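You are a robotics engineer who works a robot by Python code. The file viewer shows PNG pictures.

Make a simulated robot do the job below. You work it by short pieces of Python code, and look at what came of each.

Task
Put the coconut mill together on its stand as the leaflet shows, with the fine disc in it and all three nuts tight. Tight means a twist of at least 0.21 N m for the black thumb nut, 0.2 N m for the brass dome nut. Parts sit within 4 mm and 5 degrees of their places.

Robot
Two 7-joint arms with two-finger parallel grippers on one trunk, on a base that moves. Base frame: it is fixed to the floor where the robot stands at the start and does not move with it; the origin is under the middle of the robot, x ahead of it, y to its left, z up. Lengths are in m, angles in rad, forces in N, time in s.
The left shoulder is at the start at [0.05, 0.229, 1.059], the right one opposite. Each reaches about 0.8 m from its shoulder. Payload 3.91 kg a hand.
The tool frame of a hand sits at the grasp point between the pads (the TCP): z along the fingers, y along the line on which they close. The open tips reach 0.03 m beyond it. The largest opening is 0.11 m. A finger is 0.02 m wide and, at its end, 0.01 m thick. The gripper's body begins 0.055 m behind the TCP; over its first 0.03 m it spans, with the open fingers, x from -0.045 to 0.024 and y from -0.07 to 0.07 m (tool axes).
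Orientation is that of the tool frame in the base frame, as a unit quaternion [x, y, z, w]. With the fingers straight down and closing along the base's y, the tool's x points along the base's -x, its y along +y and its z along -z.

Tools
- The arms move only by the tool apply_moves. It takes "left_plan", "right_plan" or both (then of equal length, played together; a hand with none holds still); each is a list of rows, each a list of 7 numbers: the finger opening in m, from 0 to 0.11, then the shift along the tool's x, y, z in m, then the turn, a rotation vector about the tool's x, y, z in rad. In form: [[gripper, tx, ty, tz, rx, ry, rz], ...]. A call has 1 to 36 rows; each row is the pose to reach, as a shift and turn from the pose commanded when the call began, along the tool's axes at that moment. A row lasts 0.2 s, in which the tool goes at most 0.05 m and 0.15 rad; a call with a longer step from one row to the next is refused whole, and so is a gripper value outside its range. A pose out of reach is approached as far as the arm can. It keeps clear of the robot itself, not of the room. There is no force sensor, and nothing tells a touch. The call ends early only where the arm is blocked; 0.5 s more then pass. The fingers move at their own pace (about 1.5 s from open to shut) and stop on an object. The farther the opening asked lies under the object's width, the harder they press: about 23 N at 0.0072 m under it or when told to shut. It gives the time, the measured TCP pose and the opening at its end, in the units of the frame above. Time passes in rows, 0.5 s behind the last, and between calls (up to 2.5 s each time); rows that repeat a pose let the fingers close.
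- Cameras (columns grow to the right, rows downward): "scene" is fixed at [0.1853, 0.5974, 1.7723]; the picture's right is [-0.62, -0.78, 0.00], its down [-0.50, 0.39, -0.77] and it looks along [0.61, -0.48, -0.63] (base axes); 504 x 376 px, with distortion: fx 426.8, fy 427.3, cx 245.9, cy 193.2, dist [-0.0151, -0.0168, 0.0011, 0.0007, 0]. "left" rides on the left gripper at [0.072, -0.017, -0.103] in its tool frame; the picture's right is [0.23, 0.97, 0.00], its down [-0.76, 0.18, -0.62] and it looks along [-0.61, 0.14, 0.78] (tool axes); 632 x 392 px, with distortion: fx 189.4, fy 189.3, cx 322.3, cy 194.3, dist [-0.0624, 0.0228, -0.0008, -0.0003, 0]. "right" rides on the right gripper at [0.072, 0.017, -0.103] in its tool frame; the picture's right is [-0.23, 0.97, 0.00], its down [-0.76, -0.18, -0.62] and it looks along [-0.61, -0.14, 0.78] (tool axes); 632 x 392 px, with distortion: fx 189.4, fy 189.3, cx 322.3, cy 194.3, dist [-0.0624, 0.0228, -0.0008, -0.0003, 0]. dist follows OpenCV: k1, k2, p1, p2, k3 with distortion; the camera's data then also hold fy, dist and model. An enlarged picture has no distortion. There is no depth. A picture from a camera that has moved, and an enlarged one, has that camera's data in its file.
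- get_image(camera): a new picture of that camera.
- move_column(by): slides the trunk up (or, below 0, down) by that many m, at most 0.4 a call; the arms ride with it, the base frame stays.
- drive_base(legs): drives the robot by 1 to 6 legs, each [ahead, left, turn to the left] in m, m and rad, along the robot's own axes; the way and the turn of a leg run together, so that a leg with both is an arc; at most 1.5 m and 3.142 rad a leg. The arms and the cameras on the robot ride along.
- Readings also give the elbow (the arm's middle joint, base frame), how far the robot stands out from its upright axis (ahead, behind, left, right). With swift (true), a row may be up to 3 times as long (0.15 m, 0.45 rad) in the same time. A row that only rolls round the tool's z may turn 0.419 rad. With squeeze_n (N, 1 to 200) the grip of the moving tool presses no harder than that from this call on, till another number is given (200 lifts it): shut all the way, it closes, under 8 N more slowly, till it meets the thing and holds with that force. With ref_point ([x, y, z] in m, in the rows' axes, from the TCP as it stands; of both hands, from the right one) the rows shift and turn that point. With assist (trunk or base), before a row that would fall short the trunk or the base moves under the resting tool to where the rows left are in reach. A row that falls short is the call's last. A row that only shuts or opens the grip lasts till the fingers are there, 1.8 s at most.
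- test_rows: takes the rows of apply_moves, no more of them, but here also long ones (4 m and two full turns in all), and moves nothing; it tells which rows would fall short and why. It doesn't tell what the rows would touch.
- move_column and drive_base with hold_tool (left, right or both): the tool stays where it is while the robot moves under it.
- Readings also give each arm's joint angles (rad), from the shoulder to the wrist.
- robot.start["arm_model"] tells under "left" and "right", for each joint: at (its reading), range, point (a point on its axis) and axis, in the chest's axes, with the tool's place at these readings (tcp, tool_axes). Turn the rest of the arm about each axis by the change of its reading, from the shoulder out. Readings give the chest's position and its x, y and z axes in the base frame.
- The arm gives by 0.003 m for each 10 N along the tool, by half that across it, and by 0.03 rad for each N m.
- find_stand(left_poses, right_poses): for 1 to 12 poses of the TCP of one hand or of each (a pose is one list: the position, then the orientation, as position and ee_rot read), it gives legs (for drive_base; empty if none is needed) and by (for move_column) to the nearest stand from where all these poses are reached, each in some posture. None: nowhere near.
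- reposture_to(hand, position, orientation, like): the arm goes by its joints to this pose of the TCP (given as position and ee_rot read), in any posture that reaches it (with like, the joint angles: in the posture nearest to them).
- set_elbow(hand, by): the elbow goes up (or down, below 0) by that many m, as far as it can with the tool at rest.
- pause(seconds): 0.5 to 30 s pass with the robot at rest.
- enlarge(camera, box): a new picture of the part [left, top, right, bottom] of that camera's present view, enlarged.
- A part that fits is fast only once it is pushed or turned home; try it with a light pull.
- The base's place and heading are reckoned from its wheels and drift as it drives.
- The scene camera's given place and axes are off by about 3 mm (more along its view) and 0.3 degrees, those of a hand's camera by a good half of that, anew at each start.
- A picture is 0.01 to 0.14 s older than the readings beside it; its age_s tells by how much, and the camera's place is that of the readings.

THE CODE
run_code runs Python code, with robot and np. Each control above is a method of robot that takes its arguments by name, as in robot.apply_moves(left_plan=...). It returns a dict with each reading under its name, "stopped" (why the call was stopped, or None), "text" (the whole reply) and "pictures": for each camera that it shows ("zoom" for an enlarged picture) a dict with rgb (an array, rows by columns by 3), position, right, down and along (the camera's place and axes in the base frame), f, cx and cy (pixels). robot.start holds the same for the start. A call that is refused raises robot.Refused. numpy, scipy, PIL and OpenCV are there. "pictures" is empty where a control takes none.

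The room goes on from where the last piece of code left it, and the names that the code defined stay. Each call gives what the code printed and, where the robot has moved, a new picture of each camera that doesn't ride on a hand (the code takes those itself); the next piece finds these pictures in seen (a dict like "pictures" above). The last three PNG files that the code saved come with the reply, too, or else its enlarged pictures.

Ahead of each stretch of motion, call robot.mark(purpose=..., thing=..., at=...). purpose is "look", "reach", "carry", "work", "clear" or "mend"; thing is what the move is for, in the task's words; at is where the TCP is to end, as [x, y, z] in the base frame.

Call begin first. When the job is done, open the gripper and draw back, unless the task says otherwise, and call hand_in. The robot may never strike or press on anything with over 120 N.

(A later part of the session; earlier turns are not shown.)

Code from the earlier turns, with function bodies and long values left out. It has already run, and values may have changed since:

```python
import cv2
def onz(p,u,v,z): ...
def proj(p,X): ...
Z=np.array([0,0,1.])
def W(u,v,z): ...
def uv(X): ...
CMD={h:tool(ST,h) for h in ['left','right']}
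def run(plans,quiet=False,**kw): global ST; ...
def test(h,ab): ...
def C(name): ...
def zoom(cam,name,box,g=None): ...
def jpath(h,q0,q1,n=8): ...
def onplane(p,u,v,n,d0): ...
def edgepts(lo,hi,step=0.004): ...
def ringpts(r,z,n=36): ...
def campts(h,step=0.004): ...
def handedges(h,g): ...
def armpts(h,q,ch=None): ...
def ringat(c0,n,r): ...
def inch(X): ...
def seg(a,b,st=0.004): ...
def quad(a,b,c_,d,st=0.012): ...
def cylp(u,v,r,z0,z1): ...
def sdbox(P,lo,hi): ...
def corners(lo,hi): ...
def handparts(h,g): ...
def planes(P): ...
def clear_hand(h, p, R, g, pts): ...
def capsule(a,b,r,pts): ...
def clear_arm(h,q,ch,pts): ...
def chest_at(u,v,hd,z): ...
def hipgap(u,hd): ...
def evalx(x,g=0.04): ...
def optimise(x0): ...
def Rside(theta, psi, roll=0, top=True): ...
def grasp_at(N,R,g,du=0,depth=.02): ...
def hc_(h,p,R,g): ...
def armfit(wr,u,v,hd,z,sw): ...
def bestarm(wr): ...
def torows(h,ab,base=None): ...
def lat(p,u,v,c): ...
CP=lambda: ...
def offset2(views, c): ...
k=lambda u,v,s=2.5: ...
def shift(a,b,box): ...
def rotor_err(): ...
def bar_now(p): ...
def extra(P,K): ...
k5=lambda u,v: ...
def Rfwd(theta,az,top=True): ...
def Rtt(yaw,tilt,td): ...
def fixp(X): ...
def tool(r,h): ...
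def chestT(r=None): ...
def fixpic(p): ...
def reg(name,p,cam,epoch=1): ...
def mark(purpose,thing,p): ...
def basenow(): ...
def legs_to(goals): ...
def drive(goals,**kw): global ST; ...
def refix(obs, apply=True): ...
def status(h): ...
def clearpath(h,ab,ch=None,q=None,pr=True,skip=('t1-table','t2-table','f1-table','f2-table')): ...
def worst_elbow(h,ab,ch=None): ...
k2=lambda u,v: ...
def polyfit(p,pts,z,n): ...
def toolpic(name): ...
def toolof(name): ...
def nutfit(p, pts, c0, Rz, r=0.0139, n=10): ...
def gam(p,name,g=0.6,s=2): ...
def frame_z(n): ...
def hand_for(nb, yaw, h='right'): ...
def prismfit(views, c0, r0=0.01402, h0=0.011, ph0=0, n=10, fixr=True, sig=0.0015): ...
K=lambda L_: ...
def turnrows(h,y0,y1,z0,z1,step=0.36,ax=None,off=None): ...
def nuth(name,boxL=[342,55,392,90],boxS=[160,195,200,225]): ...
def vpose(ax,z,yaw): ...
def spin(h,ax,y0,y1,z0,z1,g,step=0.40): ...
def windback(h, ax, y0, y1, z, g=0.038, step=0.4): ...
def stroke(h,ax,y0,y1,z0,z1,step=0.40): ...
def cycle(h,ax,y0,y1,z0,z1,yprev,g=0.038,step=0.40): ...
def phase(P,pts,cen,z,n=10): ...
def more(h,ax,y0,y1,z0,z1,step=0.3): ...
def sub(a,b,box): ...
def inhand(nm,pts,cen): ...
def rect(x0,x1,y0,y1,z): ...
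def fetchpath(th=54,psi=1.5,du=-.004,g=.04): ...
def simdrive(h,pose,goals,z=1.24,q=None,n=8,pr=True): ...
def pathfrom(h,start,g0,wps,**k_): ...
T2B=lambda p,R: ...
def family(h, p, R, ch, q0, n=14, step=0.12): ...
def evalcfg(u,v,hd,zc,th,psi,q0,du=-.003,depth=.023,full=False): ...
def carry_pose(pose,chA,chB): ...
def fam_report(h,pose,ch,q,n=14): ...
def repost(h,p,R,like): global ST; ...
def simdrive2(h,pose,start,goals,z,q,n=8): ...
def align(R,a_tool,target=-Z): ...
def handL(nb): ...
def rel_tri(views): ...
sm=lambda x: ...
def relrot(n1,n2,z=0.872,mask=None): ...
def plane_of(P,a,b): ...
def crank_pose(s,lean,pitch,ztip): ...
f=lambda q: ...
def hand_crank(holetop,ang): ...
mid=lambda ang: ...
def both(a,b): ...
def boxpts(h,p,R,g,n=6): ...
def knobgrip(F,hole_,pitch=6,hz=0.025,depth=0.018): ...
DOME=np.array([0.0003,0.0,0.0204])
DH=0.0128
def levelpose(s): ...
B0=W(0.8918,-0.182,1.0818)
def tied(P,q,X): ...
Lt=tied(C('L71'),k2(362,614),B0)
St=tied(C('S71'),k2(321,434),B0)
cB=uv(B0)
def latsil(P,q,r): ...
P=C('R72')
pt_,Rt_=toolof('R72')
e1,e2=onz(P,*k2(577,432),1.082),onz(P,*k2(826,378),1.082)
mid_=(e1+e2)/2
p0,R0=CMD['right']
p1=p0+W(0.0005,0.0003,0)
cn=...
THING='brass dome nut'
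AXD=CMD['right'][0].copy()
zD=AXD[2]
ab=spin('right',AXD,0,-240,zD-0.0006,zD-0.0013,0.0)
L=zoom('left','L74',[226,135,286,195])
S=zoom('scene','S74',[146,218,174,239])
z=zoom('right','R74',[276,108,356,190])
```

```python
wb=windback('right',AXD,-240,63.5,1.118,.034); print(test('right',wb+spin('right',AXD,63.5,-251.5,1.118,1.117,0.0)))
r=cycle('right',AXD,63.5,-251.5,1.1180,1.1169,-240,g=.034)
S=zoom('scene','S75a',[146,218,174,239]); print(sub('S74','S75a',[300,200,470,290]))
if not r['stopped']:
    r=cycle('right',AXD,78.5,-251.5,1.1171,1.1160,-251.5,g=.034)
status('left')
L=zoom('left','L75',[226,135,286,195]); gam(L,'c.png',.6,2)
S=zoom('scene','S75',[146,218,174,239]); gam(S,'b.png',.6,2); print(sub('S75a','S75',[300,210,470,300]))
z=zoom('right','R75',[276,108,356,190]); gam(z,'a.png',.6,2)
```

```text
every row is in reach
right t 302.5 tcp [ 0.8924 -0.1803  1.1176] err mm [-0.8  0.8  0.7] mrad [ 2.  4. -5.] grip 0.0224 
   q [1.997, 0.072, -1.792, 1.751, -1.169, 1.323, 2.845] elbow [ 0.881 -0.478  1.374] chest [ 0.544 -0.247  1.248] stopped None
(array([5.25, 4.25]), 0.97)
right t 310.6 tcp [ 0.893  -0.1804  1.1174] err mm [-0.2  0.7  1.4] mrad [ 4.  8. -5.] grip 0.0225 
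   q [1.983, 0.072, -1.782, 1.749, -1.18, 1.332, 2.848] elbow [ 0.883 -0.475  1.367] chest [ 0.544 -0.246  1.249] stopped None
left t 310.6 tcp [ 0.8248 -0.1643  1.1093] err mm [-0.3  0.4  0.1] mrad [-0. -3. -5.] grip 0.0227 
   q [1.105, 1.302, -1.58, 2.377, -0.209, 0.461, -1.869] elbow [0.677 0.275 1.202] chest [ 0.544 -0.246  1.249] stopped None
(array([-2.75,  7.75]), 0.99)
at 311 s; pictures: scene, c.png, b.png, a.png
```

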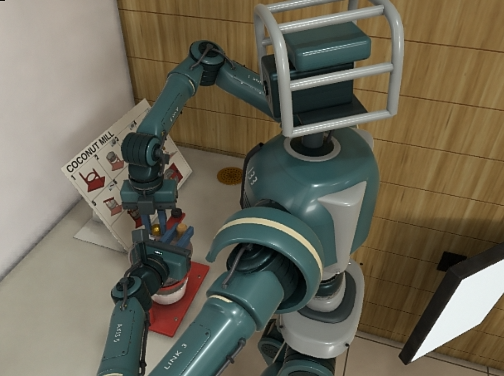

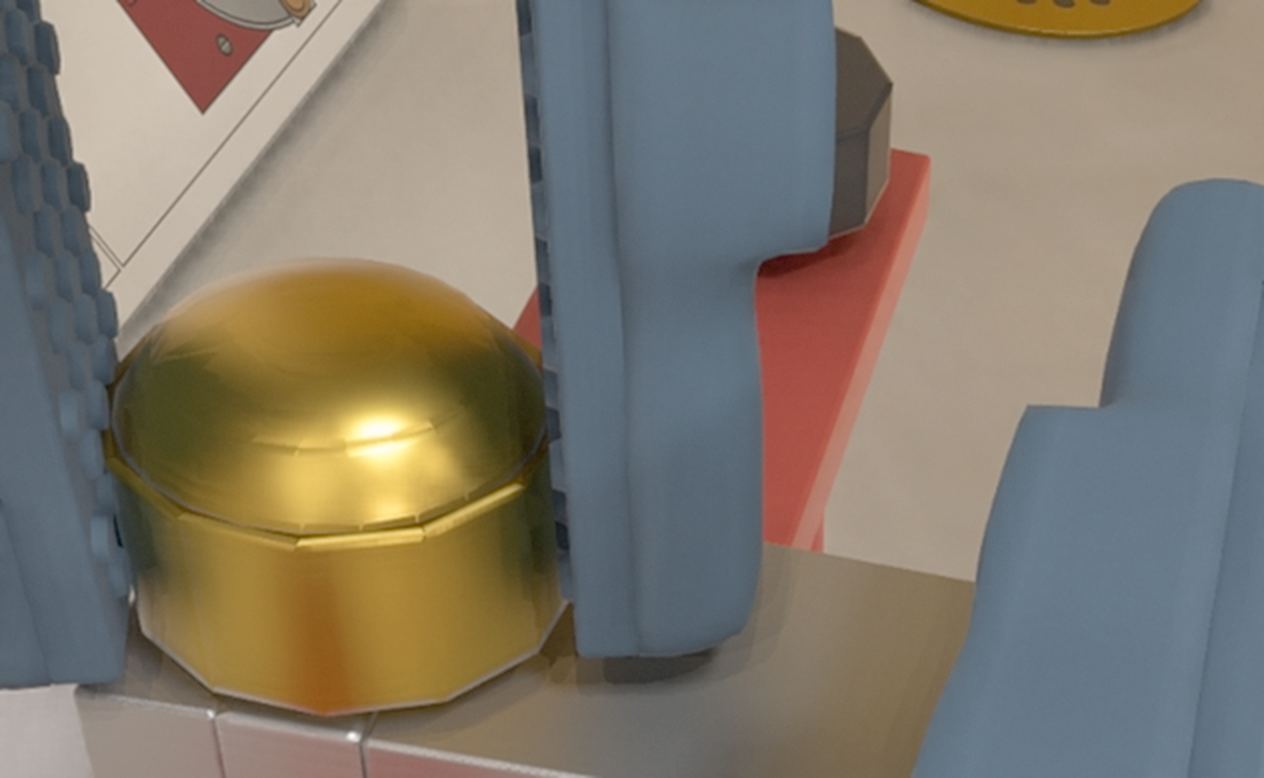

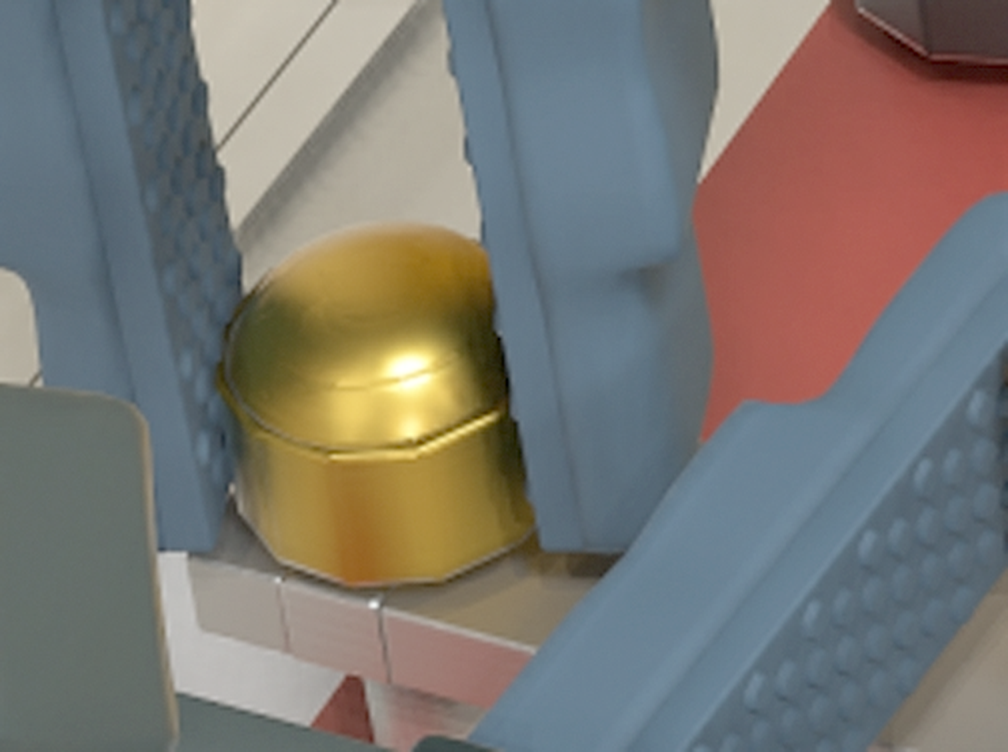

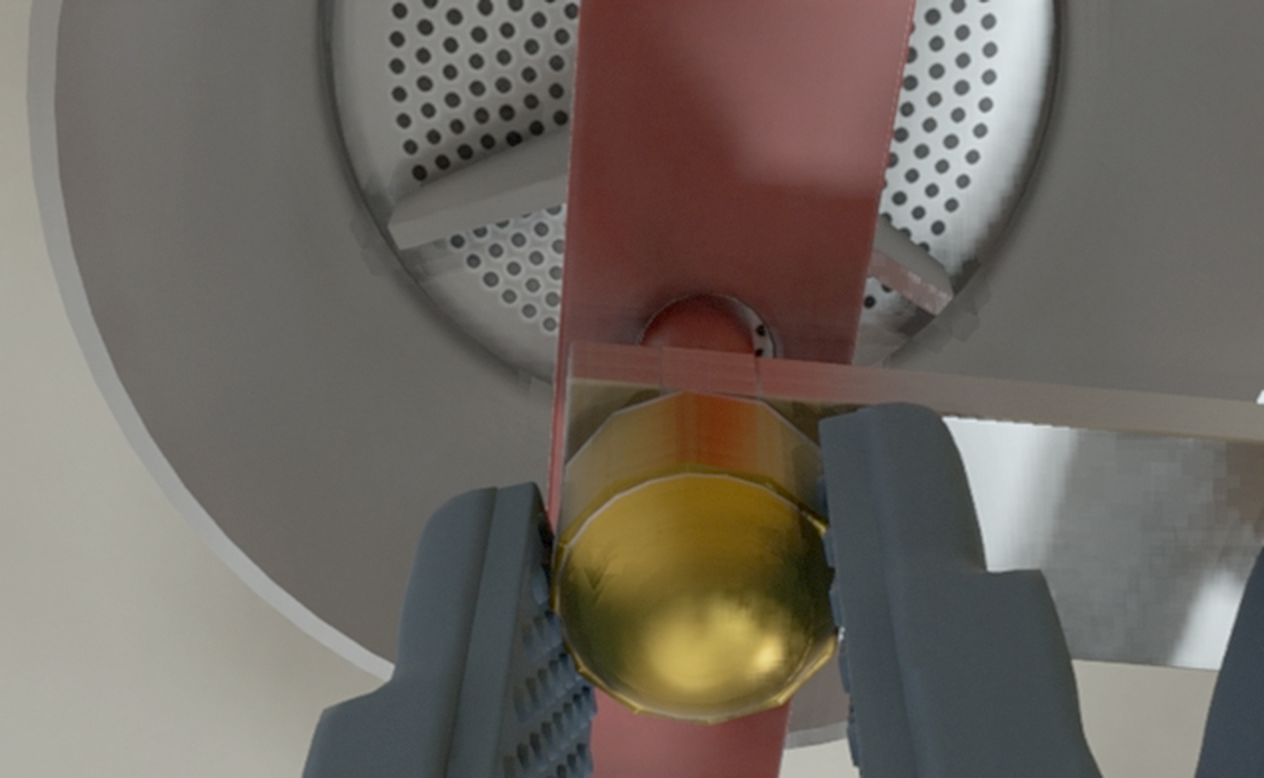

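```python
r=cycle('right',AXD,80,-250,1.1162,1.1151,-251.5,g=.034); status('left')
L=zoom('left','L76',[226,135,286,195]); gam(L,'c.png',.6,2)
S=zoom('scene','S76',[146,218,174,239]); gam(S,'b.png',.6,2); print(sub('S75','S76',[300,215,470,300]),sub('L75','L76',[220,250,470,340]))
z=zoom('right','R76',[276,108,356,190]); gam(z,'a.png',.6,2)
```

```text
right t 318.7 tcp [ 0.8931 -0.1807  1.1162] err mm [-0.1  0.4  1.1] mrad [-1.  4. -3.] grip 0.0238 
   q [1.963, 0.073, -1.768, 1.749, -1.199, 1.349, 2.829] elbow [ 0.884 -0.479  1.366] chest [ 0.544 -0.247  1.25 ] stopped None
left t 318.7 tcp [ 0.8247 -0.1643  1.1093] err mm [-0.4  0.4  0.1] mrad [ 3. -4.  1.] grip 0.0227 
   q [1.103, 1.304, -1.581, 2.375, -0.209, 0.459, -1.874] elbow [0.679 0.275 1.205] chest [ 0.544 -0.247  1.25 ] stopped None
(array([-0.5, 11.5]), 1.0) (array([ 0.5 , 13.25]), 1.0)
at 319 s; pictures: scene, c.png, b.png, a.png
```

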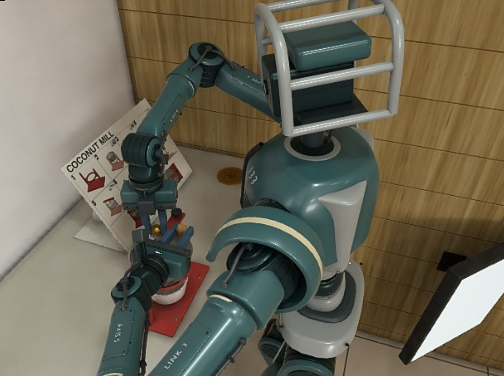

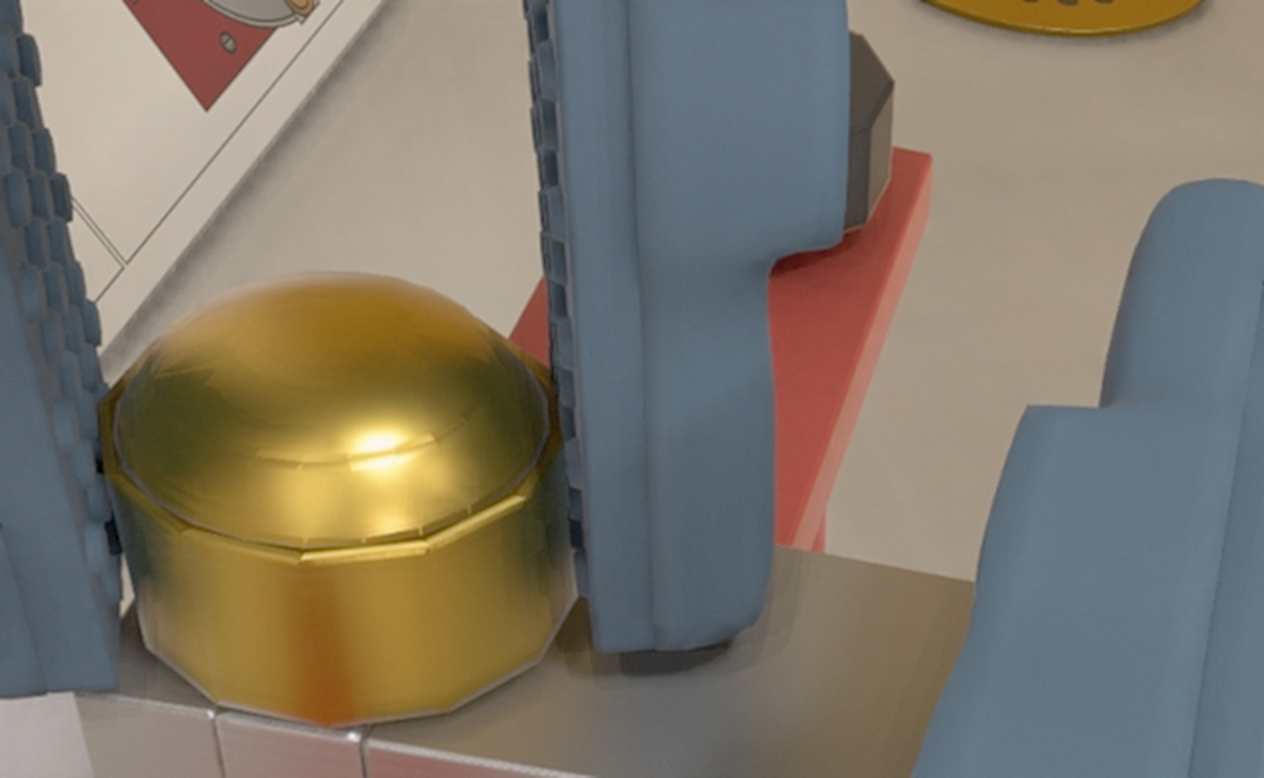

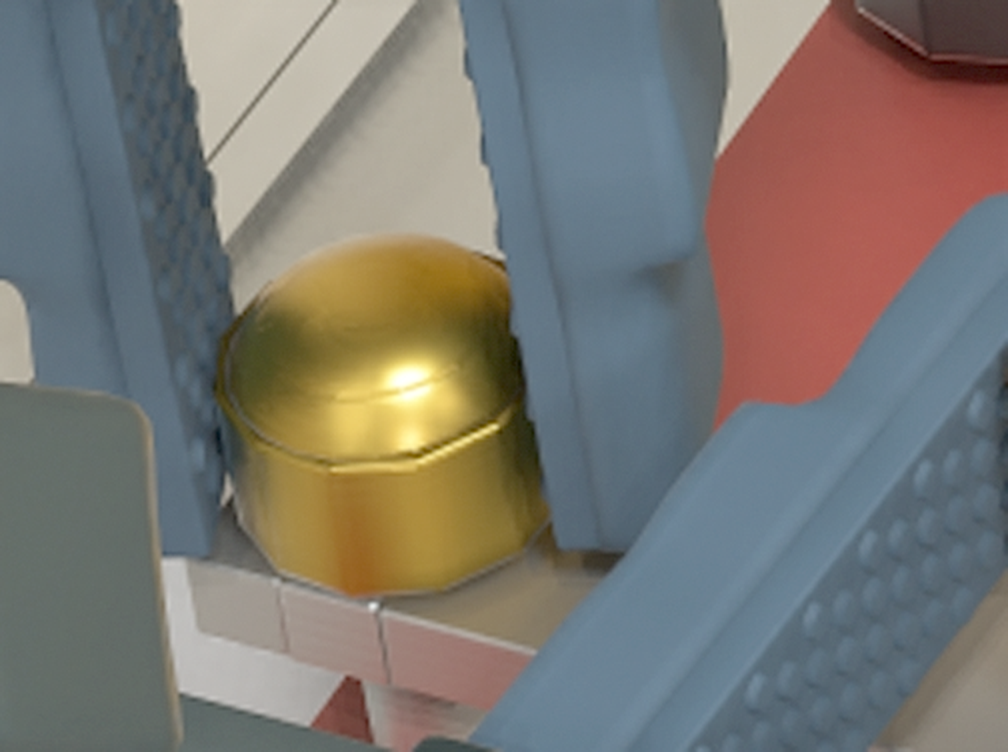

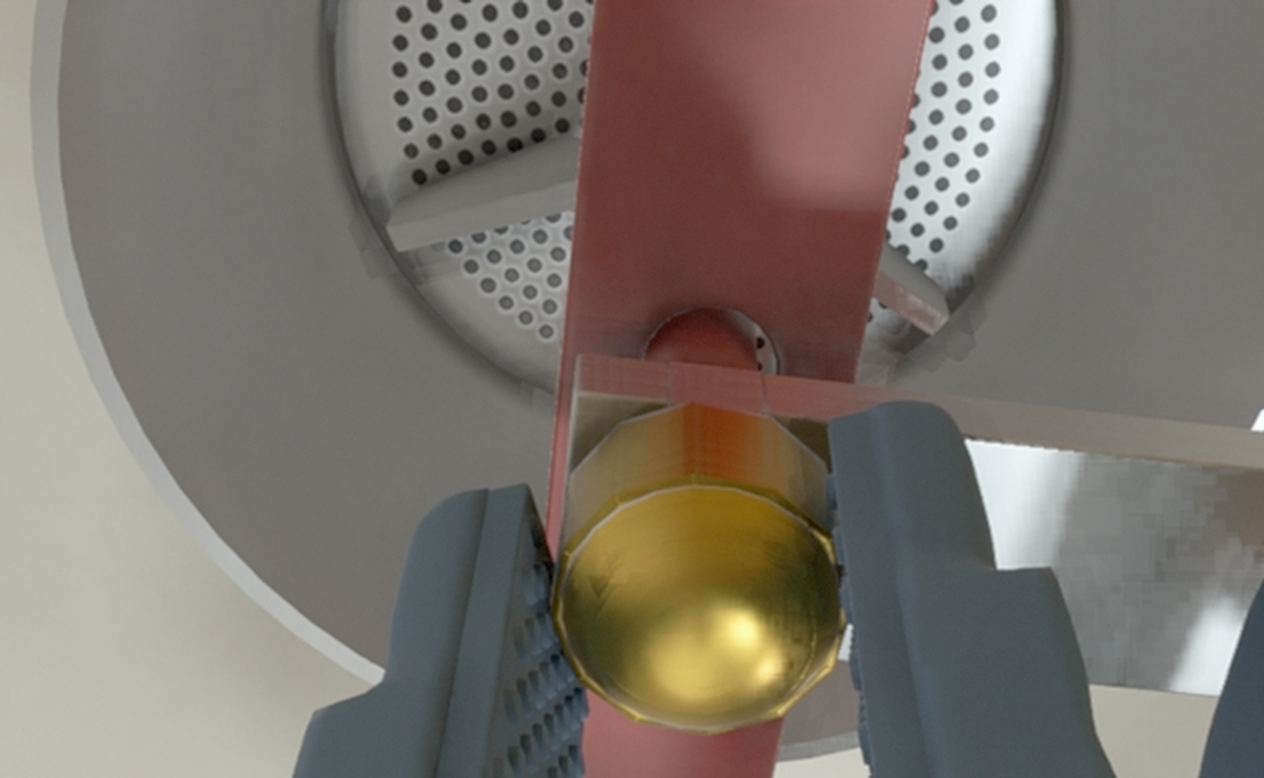

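```python
r=cycle('right',AXD,80,-130,1.1153,1.1146,-250,g=.034); status('left')
L=zoom('left','L77',[226,135,286,195]); gam(L,'c.png',.6,2)
z=zoom('right','R77',[276,108,356,190]); gam(z,'a.png',.6,2)
```

```text
right t 325.9 tcp [ 0.8921 -0.1803  1.1157] err mm [-1.1  0.8  1.1] mrad [ 0.  0. -0.] grip 0.0238 
   q [1.796, 0.093, -1.611, 1.754, -1.353, 1.511, 0.789] elbow [ 0.898 -0.48   1.319] chest [ 0.544 -0.246  1.249] stopped None
left t 325.9 tcp [ 0.8249 -0.1642  1.1095] err mm [-0.3  0.5  0.3] mrad [ 1.  1. -5.] grip 0.0225 
   q [1.105, 1.302, -1.583, 2.375, -0.209, 0.463, -1.868] elbow [0.678 0.276 1.203] chest [ 0.544 -0.246  1.249] stopped None
at 326 s; pictures: scene, c.png, a.png
```

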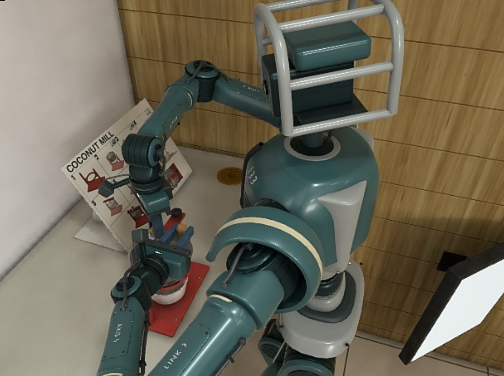

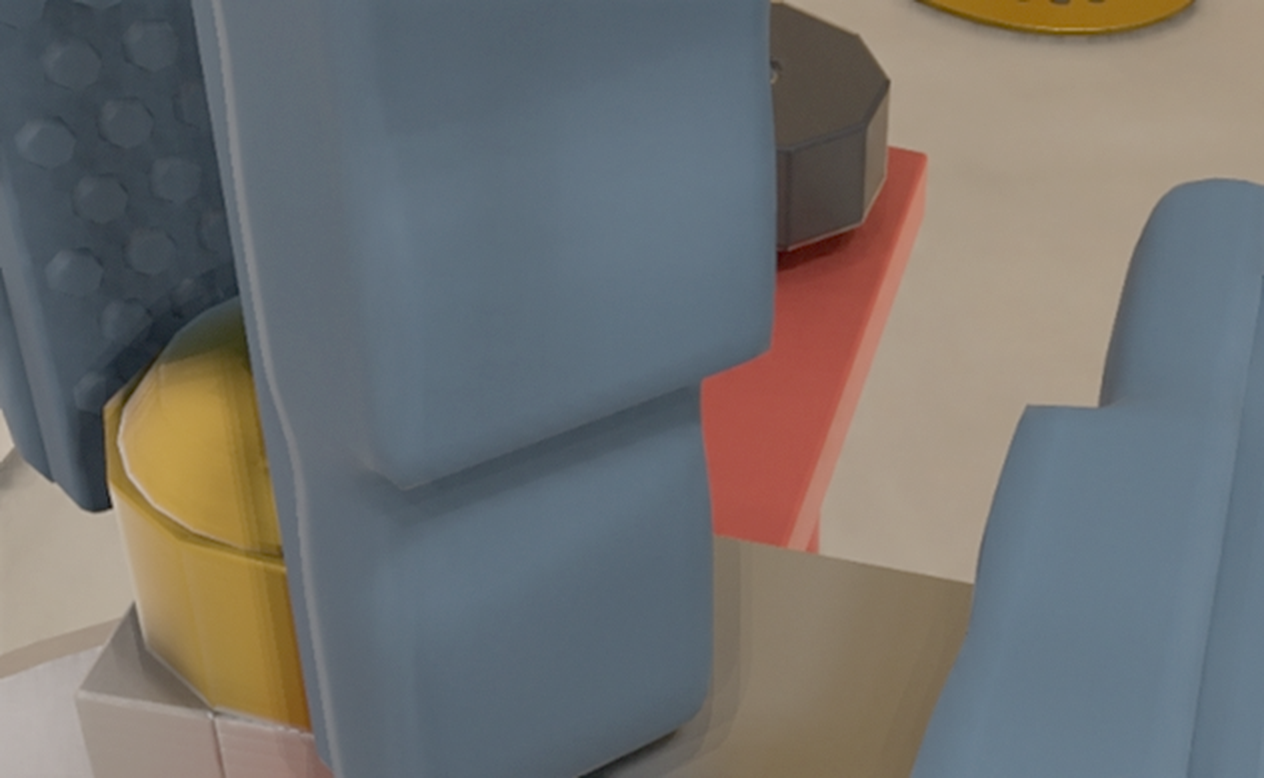

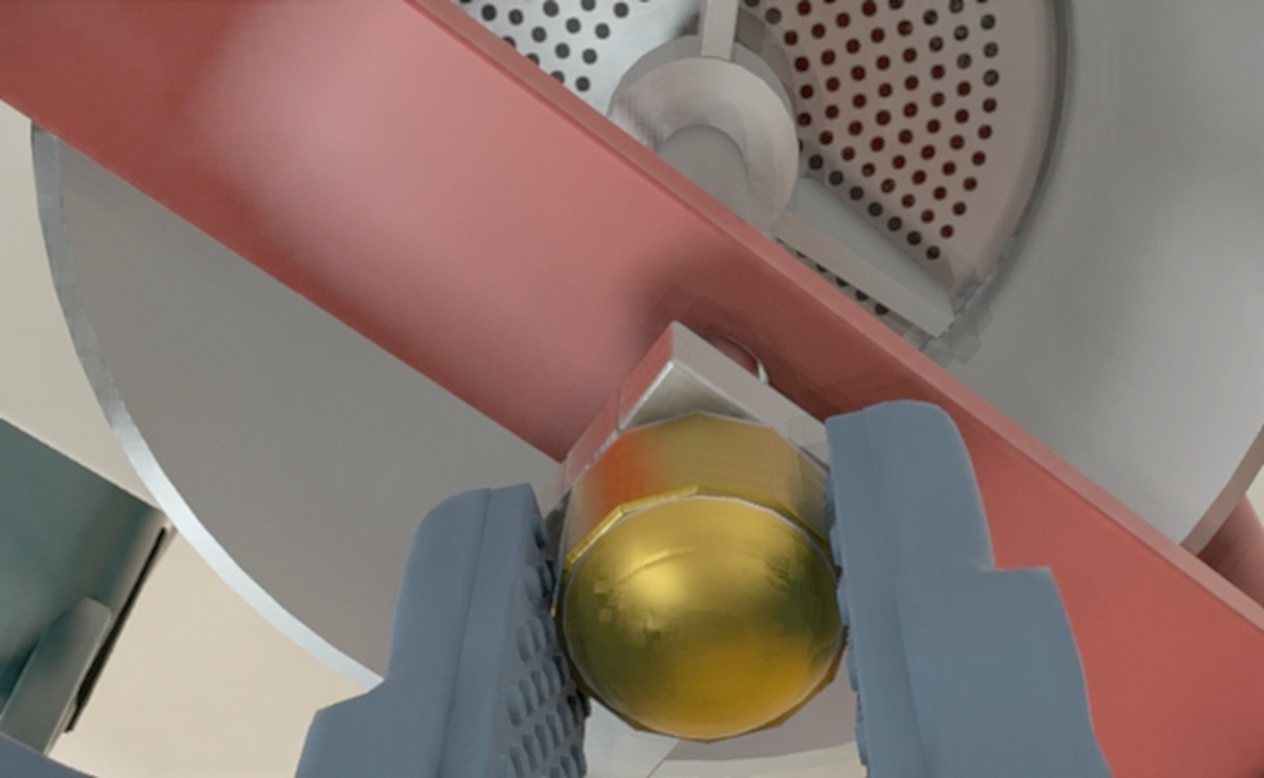

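```python
more('right',AXD,-130,-165,1.1146,1.1145,step=0.2); status('left')
L=zoom('left','L78',[226,135,286,195]); gam(L,'c.png',.6,2)
z=zoom('right','R78',[276,108,356,190]); gam(z,'a.png',.6,2)
```

```text
right t 327.2 tcp [ 0.8922 -0.1805  1.1156] err mm [-1.   0.6  1.1] mrad [ 2. -0.  5.] grip 0.0238 
   q [1.831, 0.091, -1.644, 1.754, -1.325, 1.475, 1.388] elbow [ 0.901 -0.484  1.33 ] chest [ 0.544 -0.247  1.249] stopped None
left t 327.2 tcp [ 0.8249 -0.1642  1.1096] err mm [-0.3  0.5  0.4] mrad [-1.  3. -5.] grip 0.0225 
   q [1.107, 1.304, -1.583, 2.375, -0.209, 0.463, -1.866] elbow [0.678 0.276 1.203] chest [ 0.544 -0.247  1.249] stopped None
at 327 s; pictures: scene, c.png, a.png
```

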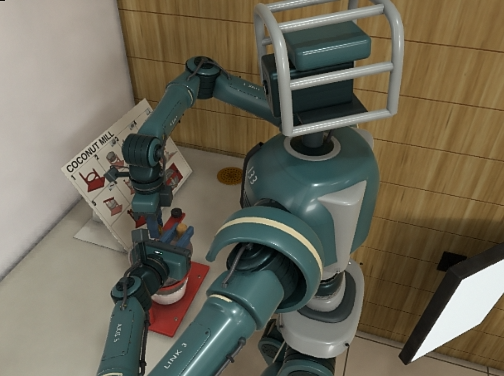

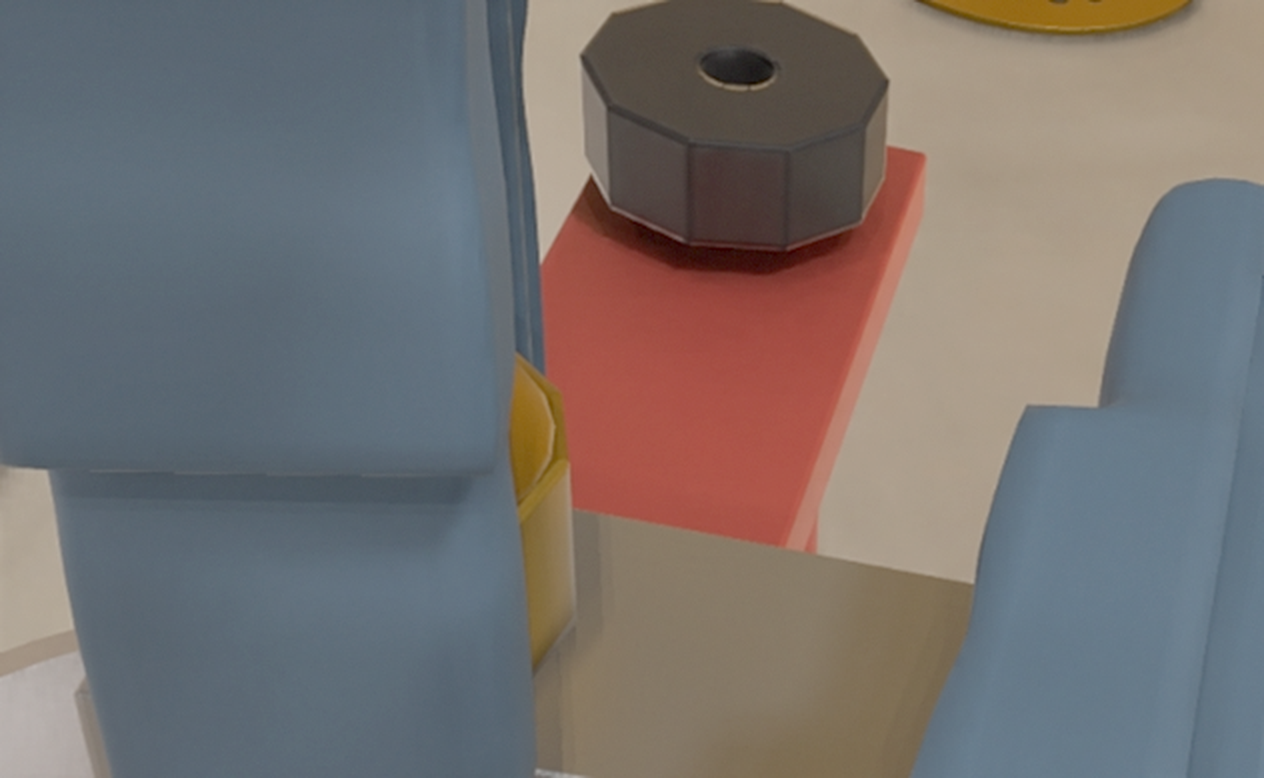

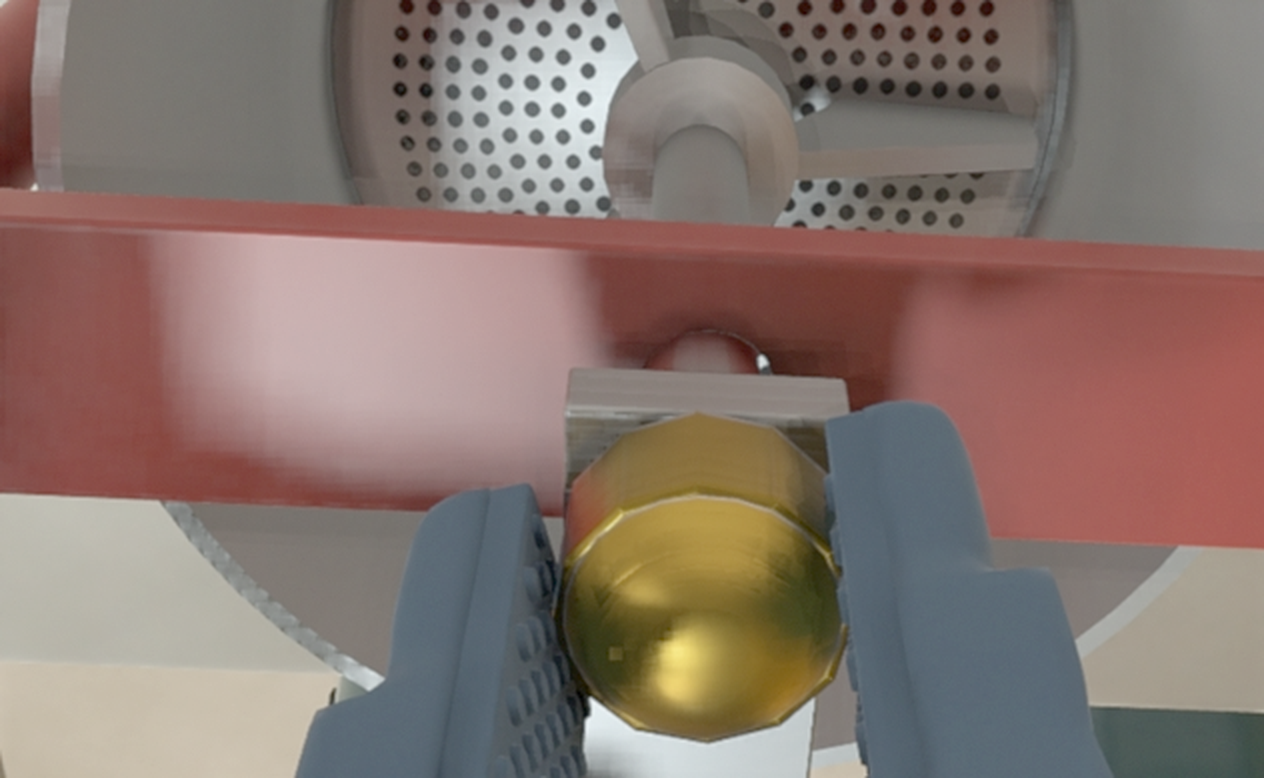

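```python
more('right',AXD,-165,-195,1.1145,1.1144,step=0.2); status('left')
L=zoom('left','L79',[226,135,286,195]); gam(L,'c.png',.6,2); print(sub('L78','L79',[780,110,950,250]))
z=zoom('right','R79',[276,108,356,190]); gam(z,'a.png',.6,2)
```

```text
right t 328.4 tcp [ 0.8934 -0.1813  1.1159] err mm [ 0.2 -0.2  1.5] mrad [ 2. -1.  4.] grip 0.0238 
   q [1.868, 0.089, -1.679, 1.754, -1.295, 1.44, 1.901] elbow [ 0.896 -0.479  1.34 ] chest [ 0.544 -0.247  1.249] stopped None
left t 328.4 tcp [ 0.8248 -0.1642  1.1096] err mm [-0.4  0.5  0.4] mrad [ 0.  4. -4.] grip 0.0225 
   q [1.107, 1.304, -1.583, 2.375, -0.209, 0.464, -1.866] elbow [0.678 0.276 1.203] chest [ 0.544 -0.247  1.249] stopped None
(array([-0.5, -0.5]), 1.0)
at 328 s; pictures: scene, c.png, a.png
```

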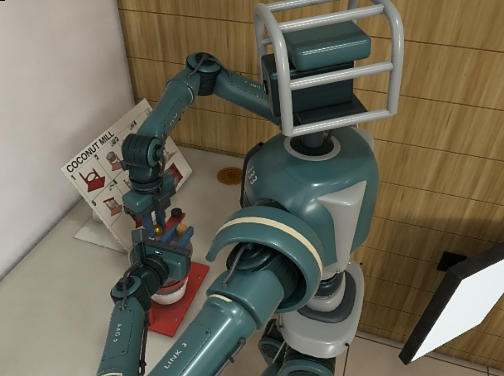

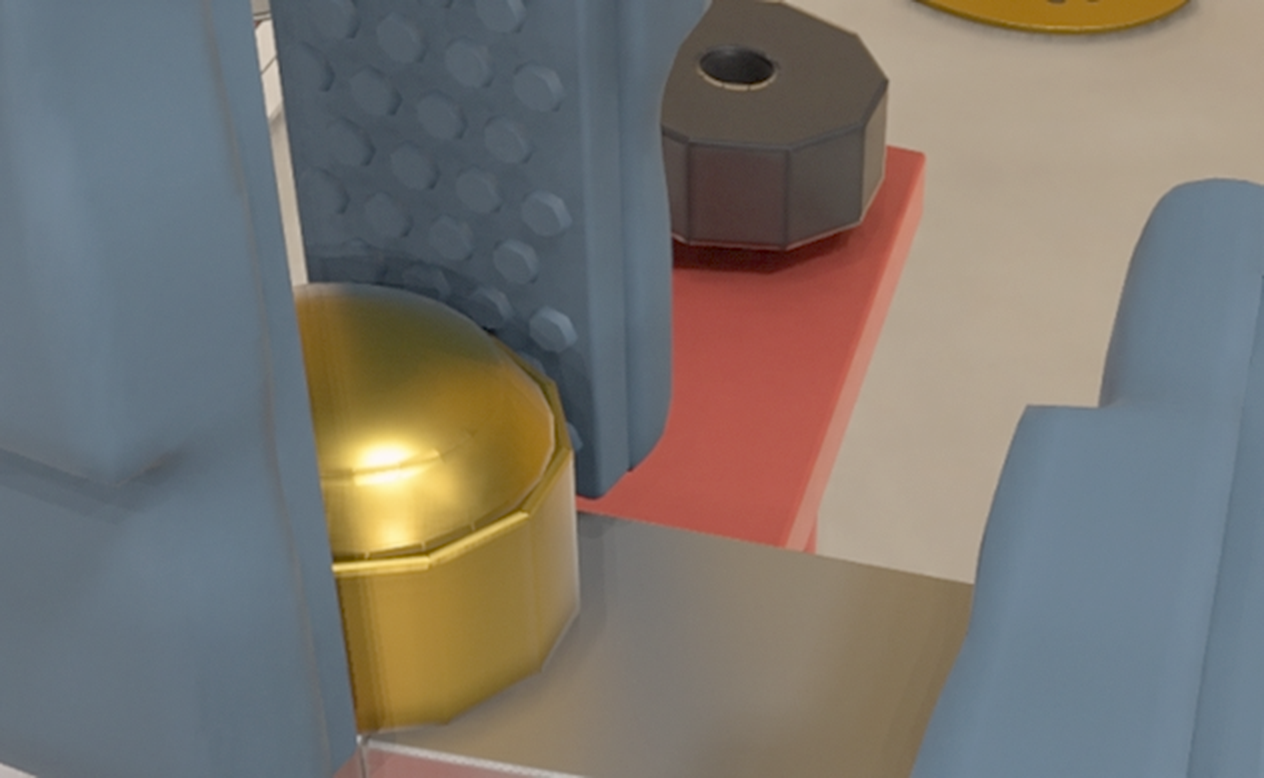

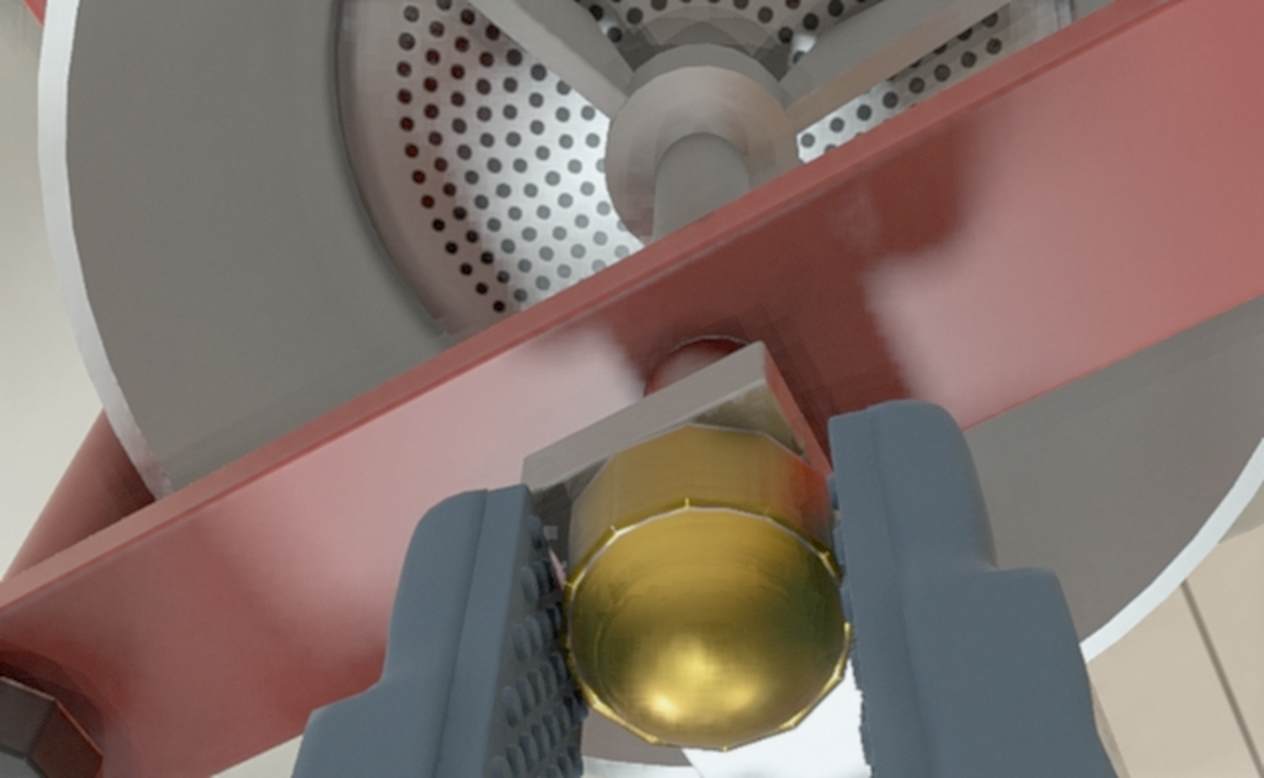

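```python
a=zoom('right','Ra',[276,108,356,190]); b=zoom('left','La',[226,135,286,195]); c=zoom('scene','Sa',[146,218,174,239])
status('right'); status('left')
r=more('right',AXD,-195,-215,1.1144,1.1144,step=0.15); status('left')
a2=zoom('right','Rb',[276,108,356,190]); b2=zoom('left','Lb',[226,135,286,195]); c2=zoom('scene','Sb',[146,218,174,239])
from PIL import Image
def side(ps,fn,h=600):
    ims=[]
    for p in ps:
        im=np.asarray(p['rgb']).astype(np.uint8); s=h/im.shape[0]
        ims.append(cv2.resize(im,None,fx=s,fy=s,interpolation=cv2.INTER_CUBIC)[:h])
    Image.fromarray(np.hstack(ims)).save(fn)
side([a,a2],'r.png'); side([b,b2],'l.png'); side([c,c2],'s.png')
```

```text
right t 328.4 tcp [ 0.8934 -0.1813  1.1159] err mm [ 0.2 -0.2  1.5] mrad [ 2. -1.  4.] grip 0.0238 
   q [1.868, 0.089, -1.679, 1.754, -1.295, 1.44, 1.901] elbow [ 0.896 -0.479  1.34 ] chest [ 0.544 -0.247  1.249] stopped None
left t 328.4 tcp [ 0.8248 -0.1642  1.1096] err mm [-0.4  0.5  0.4] mrad [ 0.  4. -4.] grip 0.0225 
   q [1.107, 1.304, -1.583, 2.375, -0.209, 0.464, -1.866] elbow [0.678 0.276 1.203] chest [ 0.544 -0.247  1.249] stopped None
right t 329.4 tcp [ 0.8933 -0.1814  1.1158] err mm [ 0.1 -0.3  1.4] mrad [0. 0. 5.] grip 0.0233 
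   q [1.894, 0.084, -1.705, 1.751, -1.269, 1.417, 2.241] elbow [ 0.894 -0.478  1.345] chest [ 0.544 -0.247  1.249] stopped None
left t 329.4 tcp [ 0.8249 -0.1642  1.1096] err mm [-0.3  0.5  0.4] mrad [-0.  2. -4.] grip 0.0225 
   q [1.105, 1.304, -1.581, 2.375, -0.208, 0.463, -1.868] elbow [0.678 0.276 1.203] chest [ 0.544 -0.247  1.249] stopped None
at 329 s; pictures: scene, r.png, l.png, s.png
```

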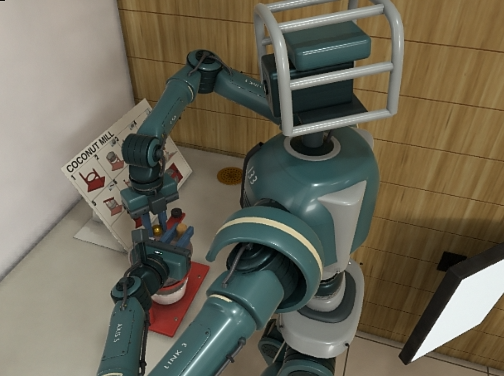

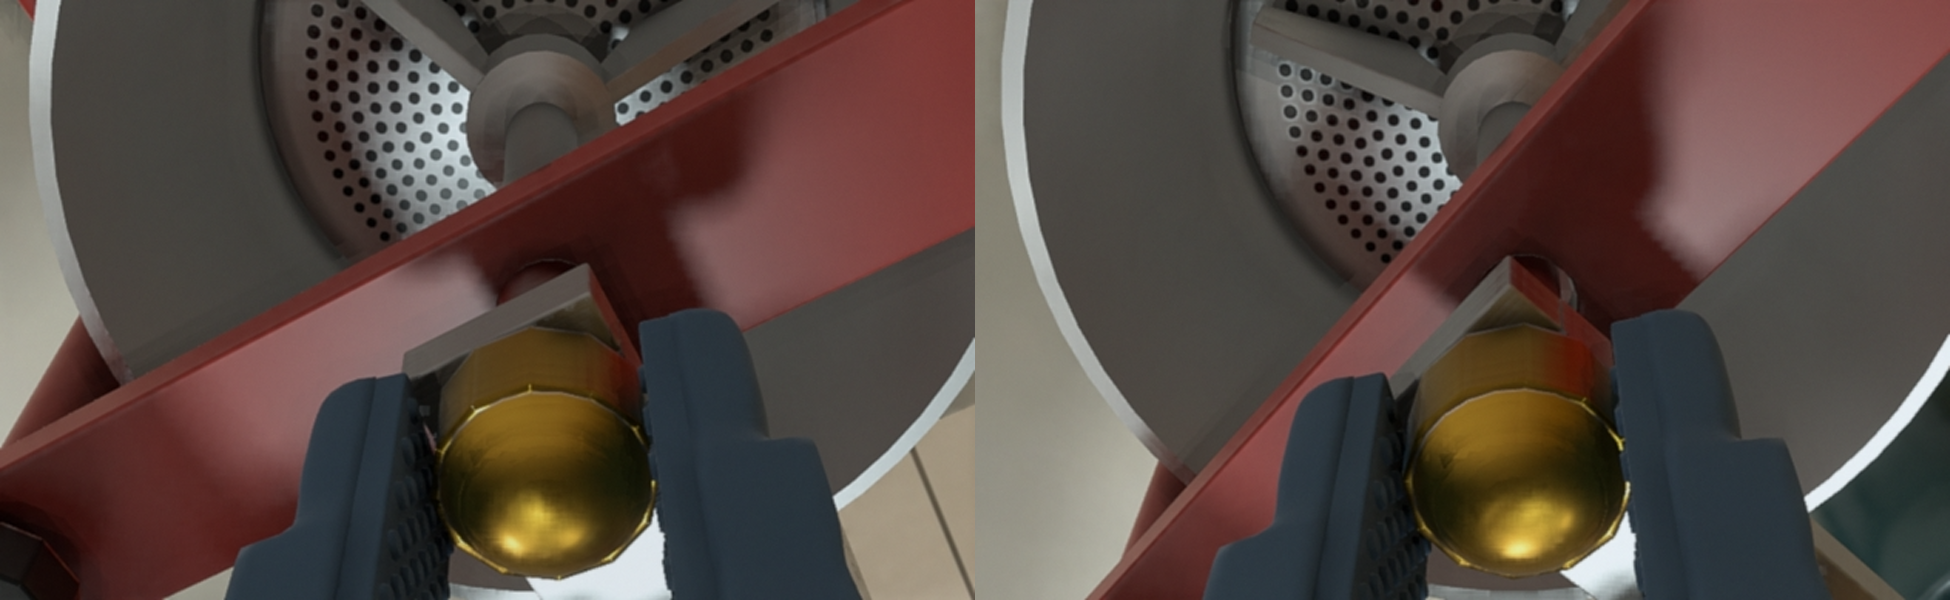

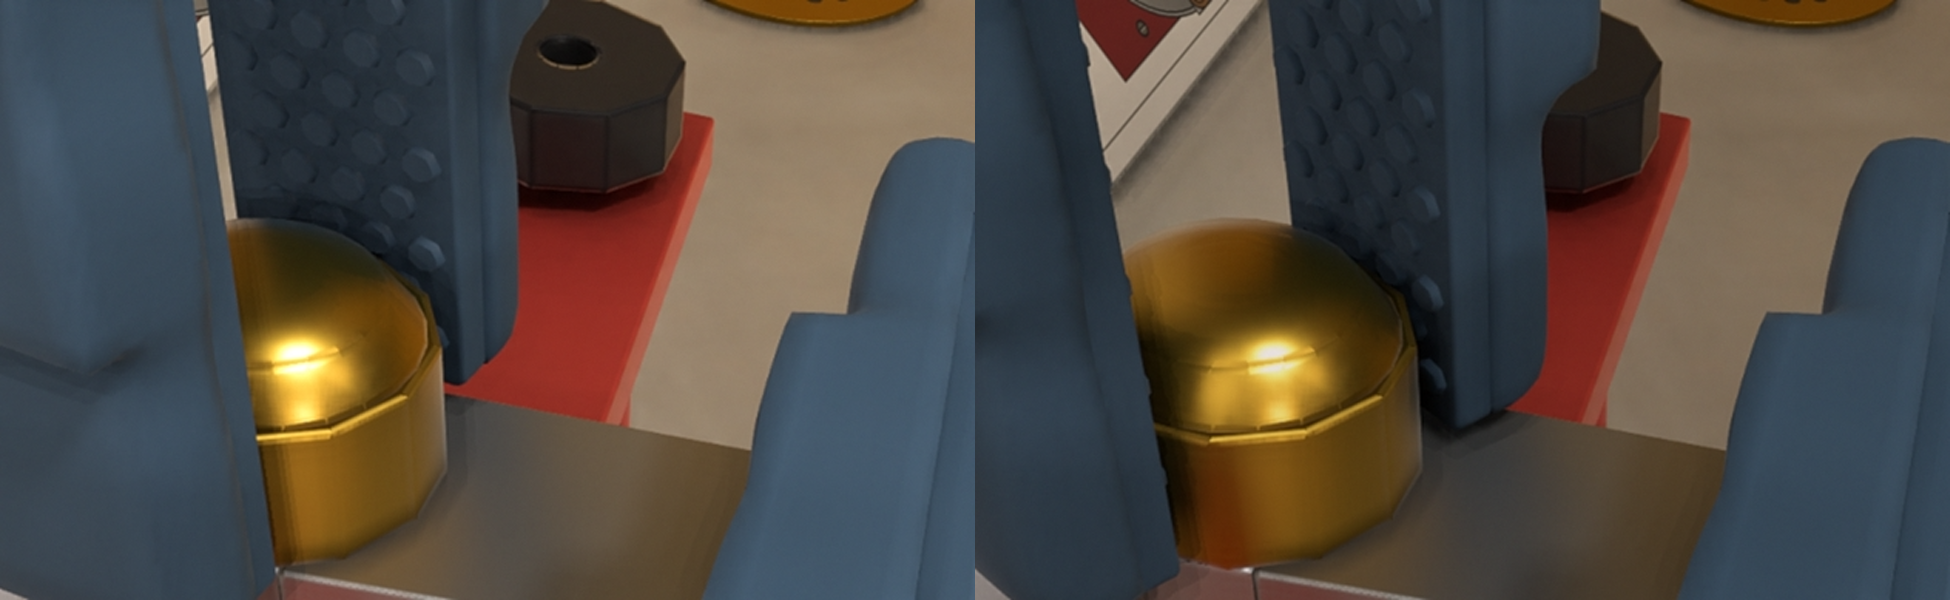

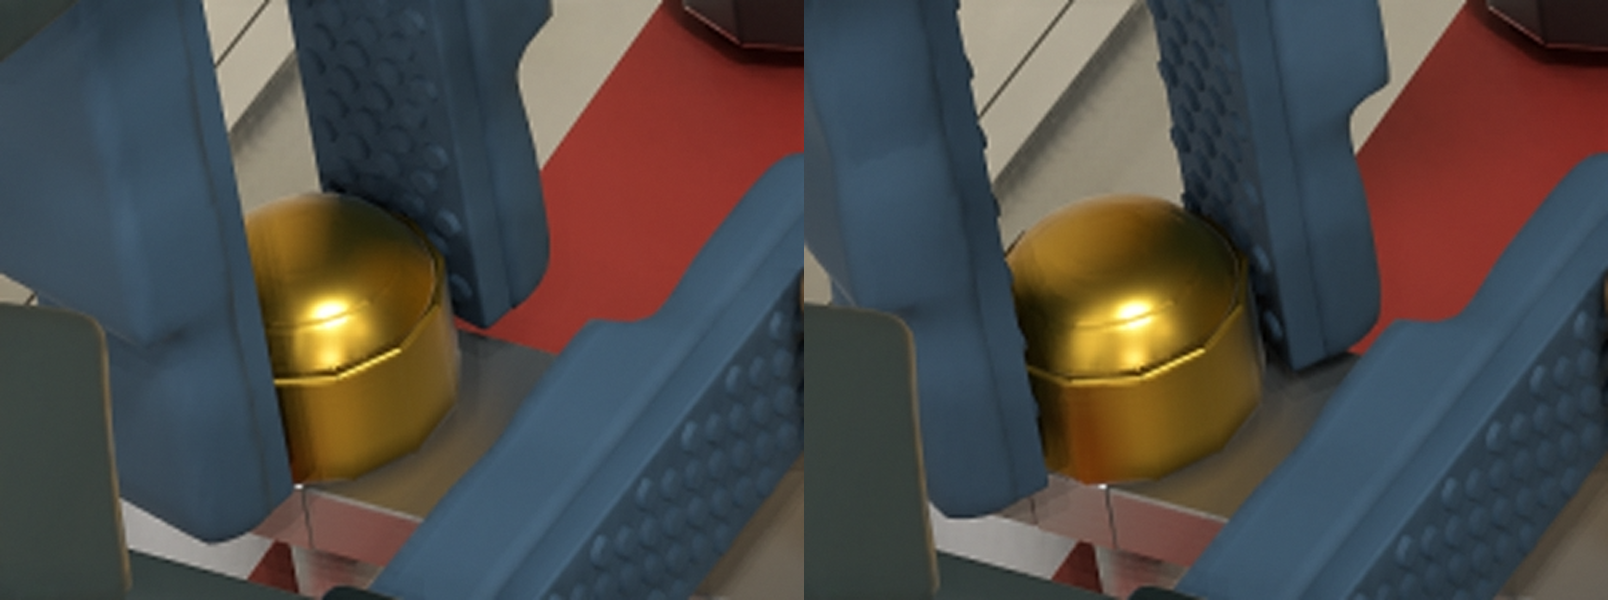

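```python
snap_=robot.get_image(camera='right')['pictures']['right']; reg('Rf0',snap_,'right',1)
ab=spin('right',AXD,-215,-224,1.1144,1.1156,0.0,0.08); mark('work',THING,ab[-1][0])
r=run({'right':ab},squeeze_n=200); status('left')
print(r['text'])
a3=zoom('right','Rc',[276,108,356,190]); b3=zoom('left','Lc',[226,135,286,195]); c3=zoom('scene','Sc',[146,218,174,239])
side([a2,a3],'r.png'); side([b2,b3],'l.png'); side([c2,c3],'s.png')
```

```text
right t 330.3 tcp [ 0.8911 -0.1802  1.1157] err mm [-2.1  0.9  0.1] mrad [-7.  1. 16.] grip 0.0229 
   q [1.918, 0.077, -1.728, 1.751, -1.246, 1.396, 2.381] elbow [ 0.89  -0.478  1.353] chest [ 0.544 -0.247  1.249] stopped None
left t 330.3 tcp [ 0.825  -0.1639  1.1097] err mm [-0.2  0.8  0.5] mrad [-1.  3. -5.] grip 0.0225 
   q [1.105, 1.304, -1.581, 2.374, -0.208, 0.468, -1.868] elbow [0.678 0.276 1.203] chest [ 0.544 -0.247  1.249] stopped None
time_s: 330.3
left_position: [0.7824, 0.3044, 1.1097]
left_ee_rot: [0.652, -0.356, 0.589, 0.318]
left_gripper_width: 0.0225
left_joint angles: [1.105, 1.304, -1.581, 2.374, -0.208, 0.468, -1.868]
left_elbow: [0.4219, 0.5959, 1.2031]
right_position: [0.8469, 0.3264, 1.1157]
right_ee_rot: [0.996, -0.091, 0.002, 0.003]
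right_gripper_width: 0.0229
right_joint angles: [1.918, 0.077, -1.728, 1.751, -1.246, 1.396, 2.381]
right_elbow: [1.006, 0.0752, 1.3533]
right joints allow a turn about the tool's z of: [1.396, -5.411]
trunk travel left (down, up): [-0.469, 0.034]
robot x, y, heading: [0.5909, 0.0848, 0.582]
stands out: [0.411, 0.295, 0.583, 0.295]
chest position: [0.5904, 0.0834, 1.2494]
chest axes: [[0.8359, 0.5489, 0.0002], [-0.5489, 0.8359, 0.0001], [-0.0001, -0.0002, 1.0]]
at 330 s; pictures: scene, r.png, l.png, s.png
```

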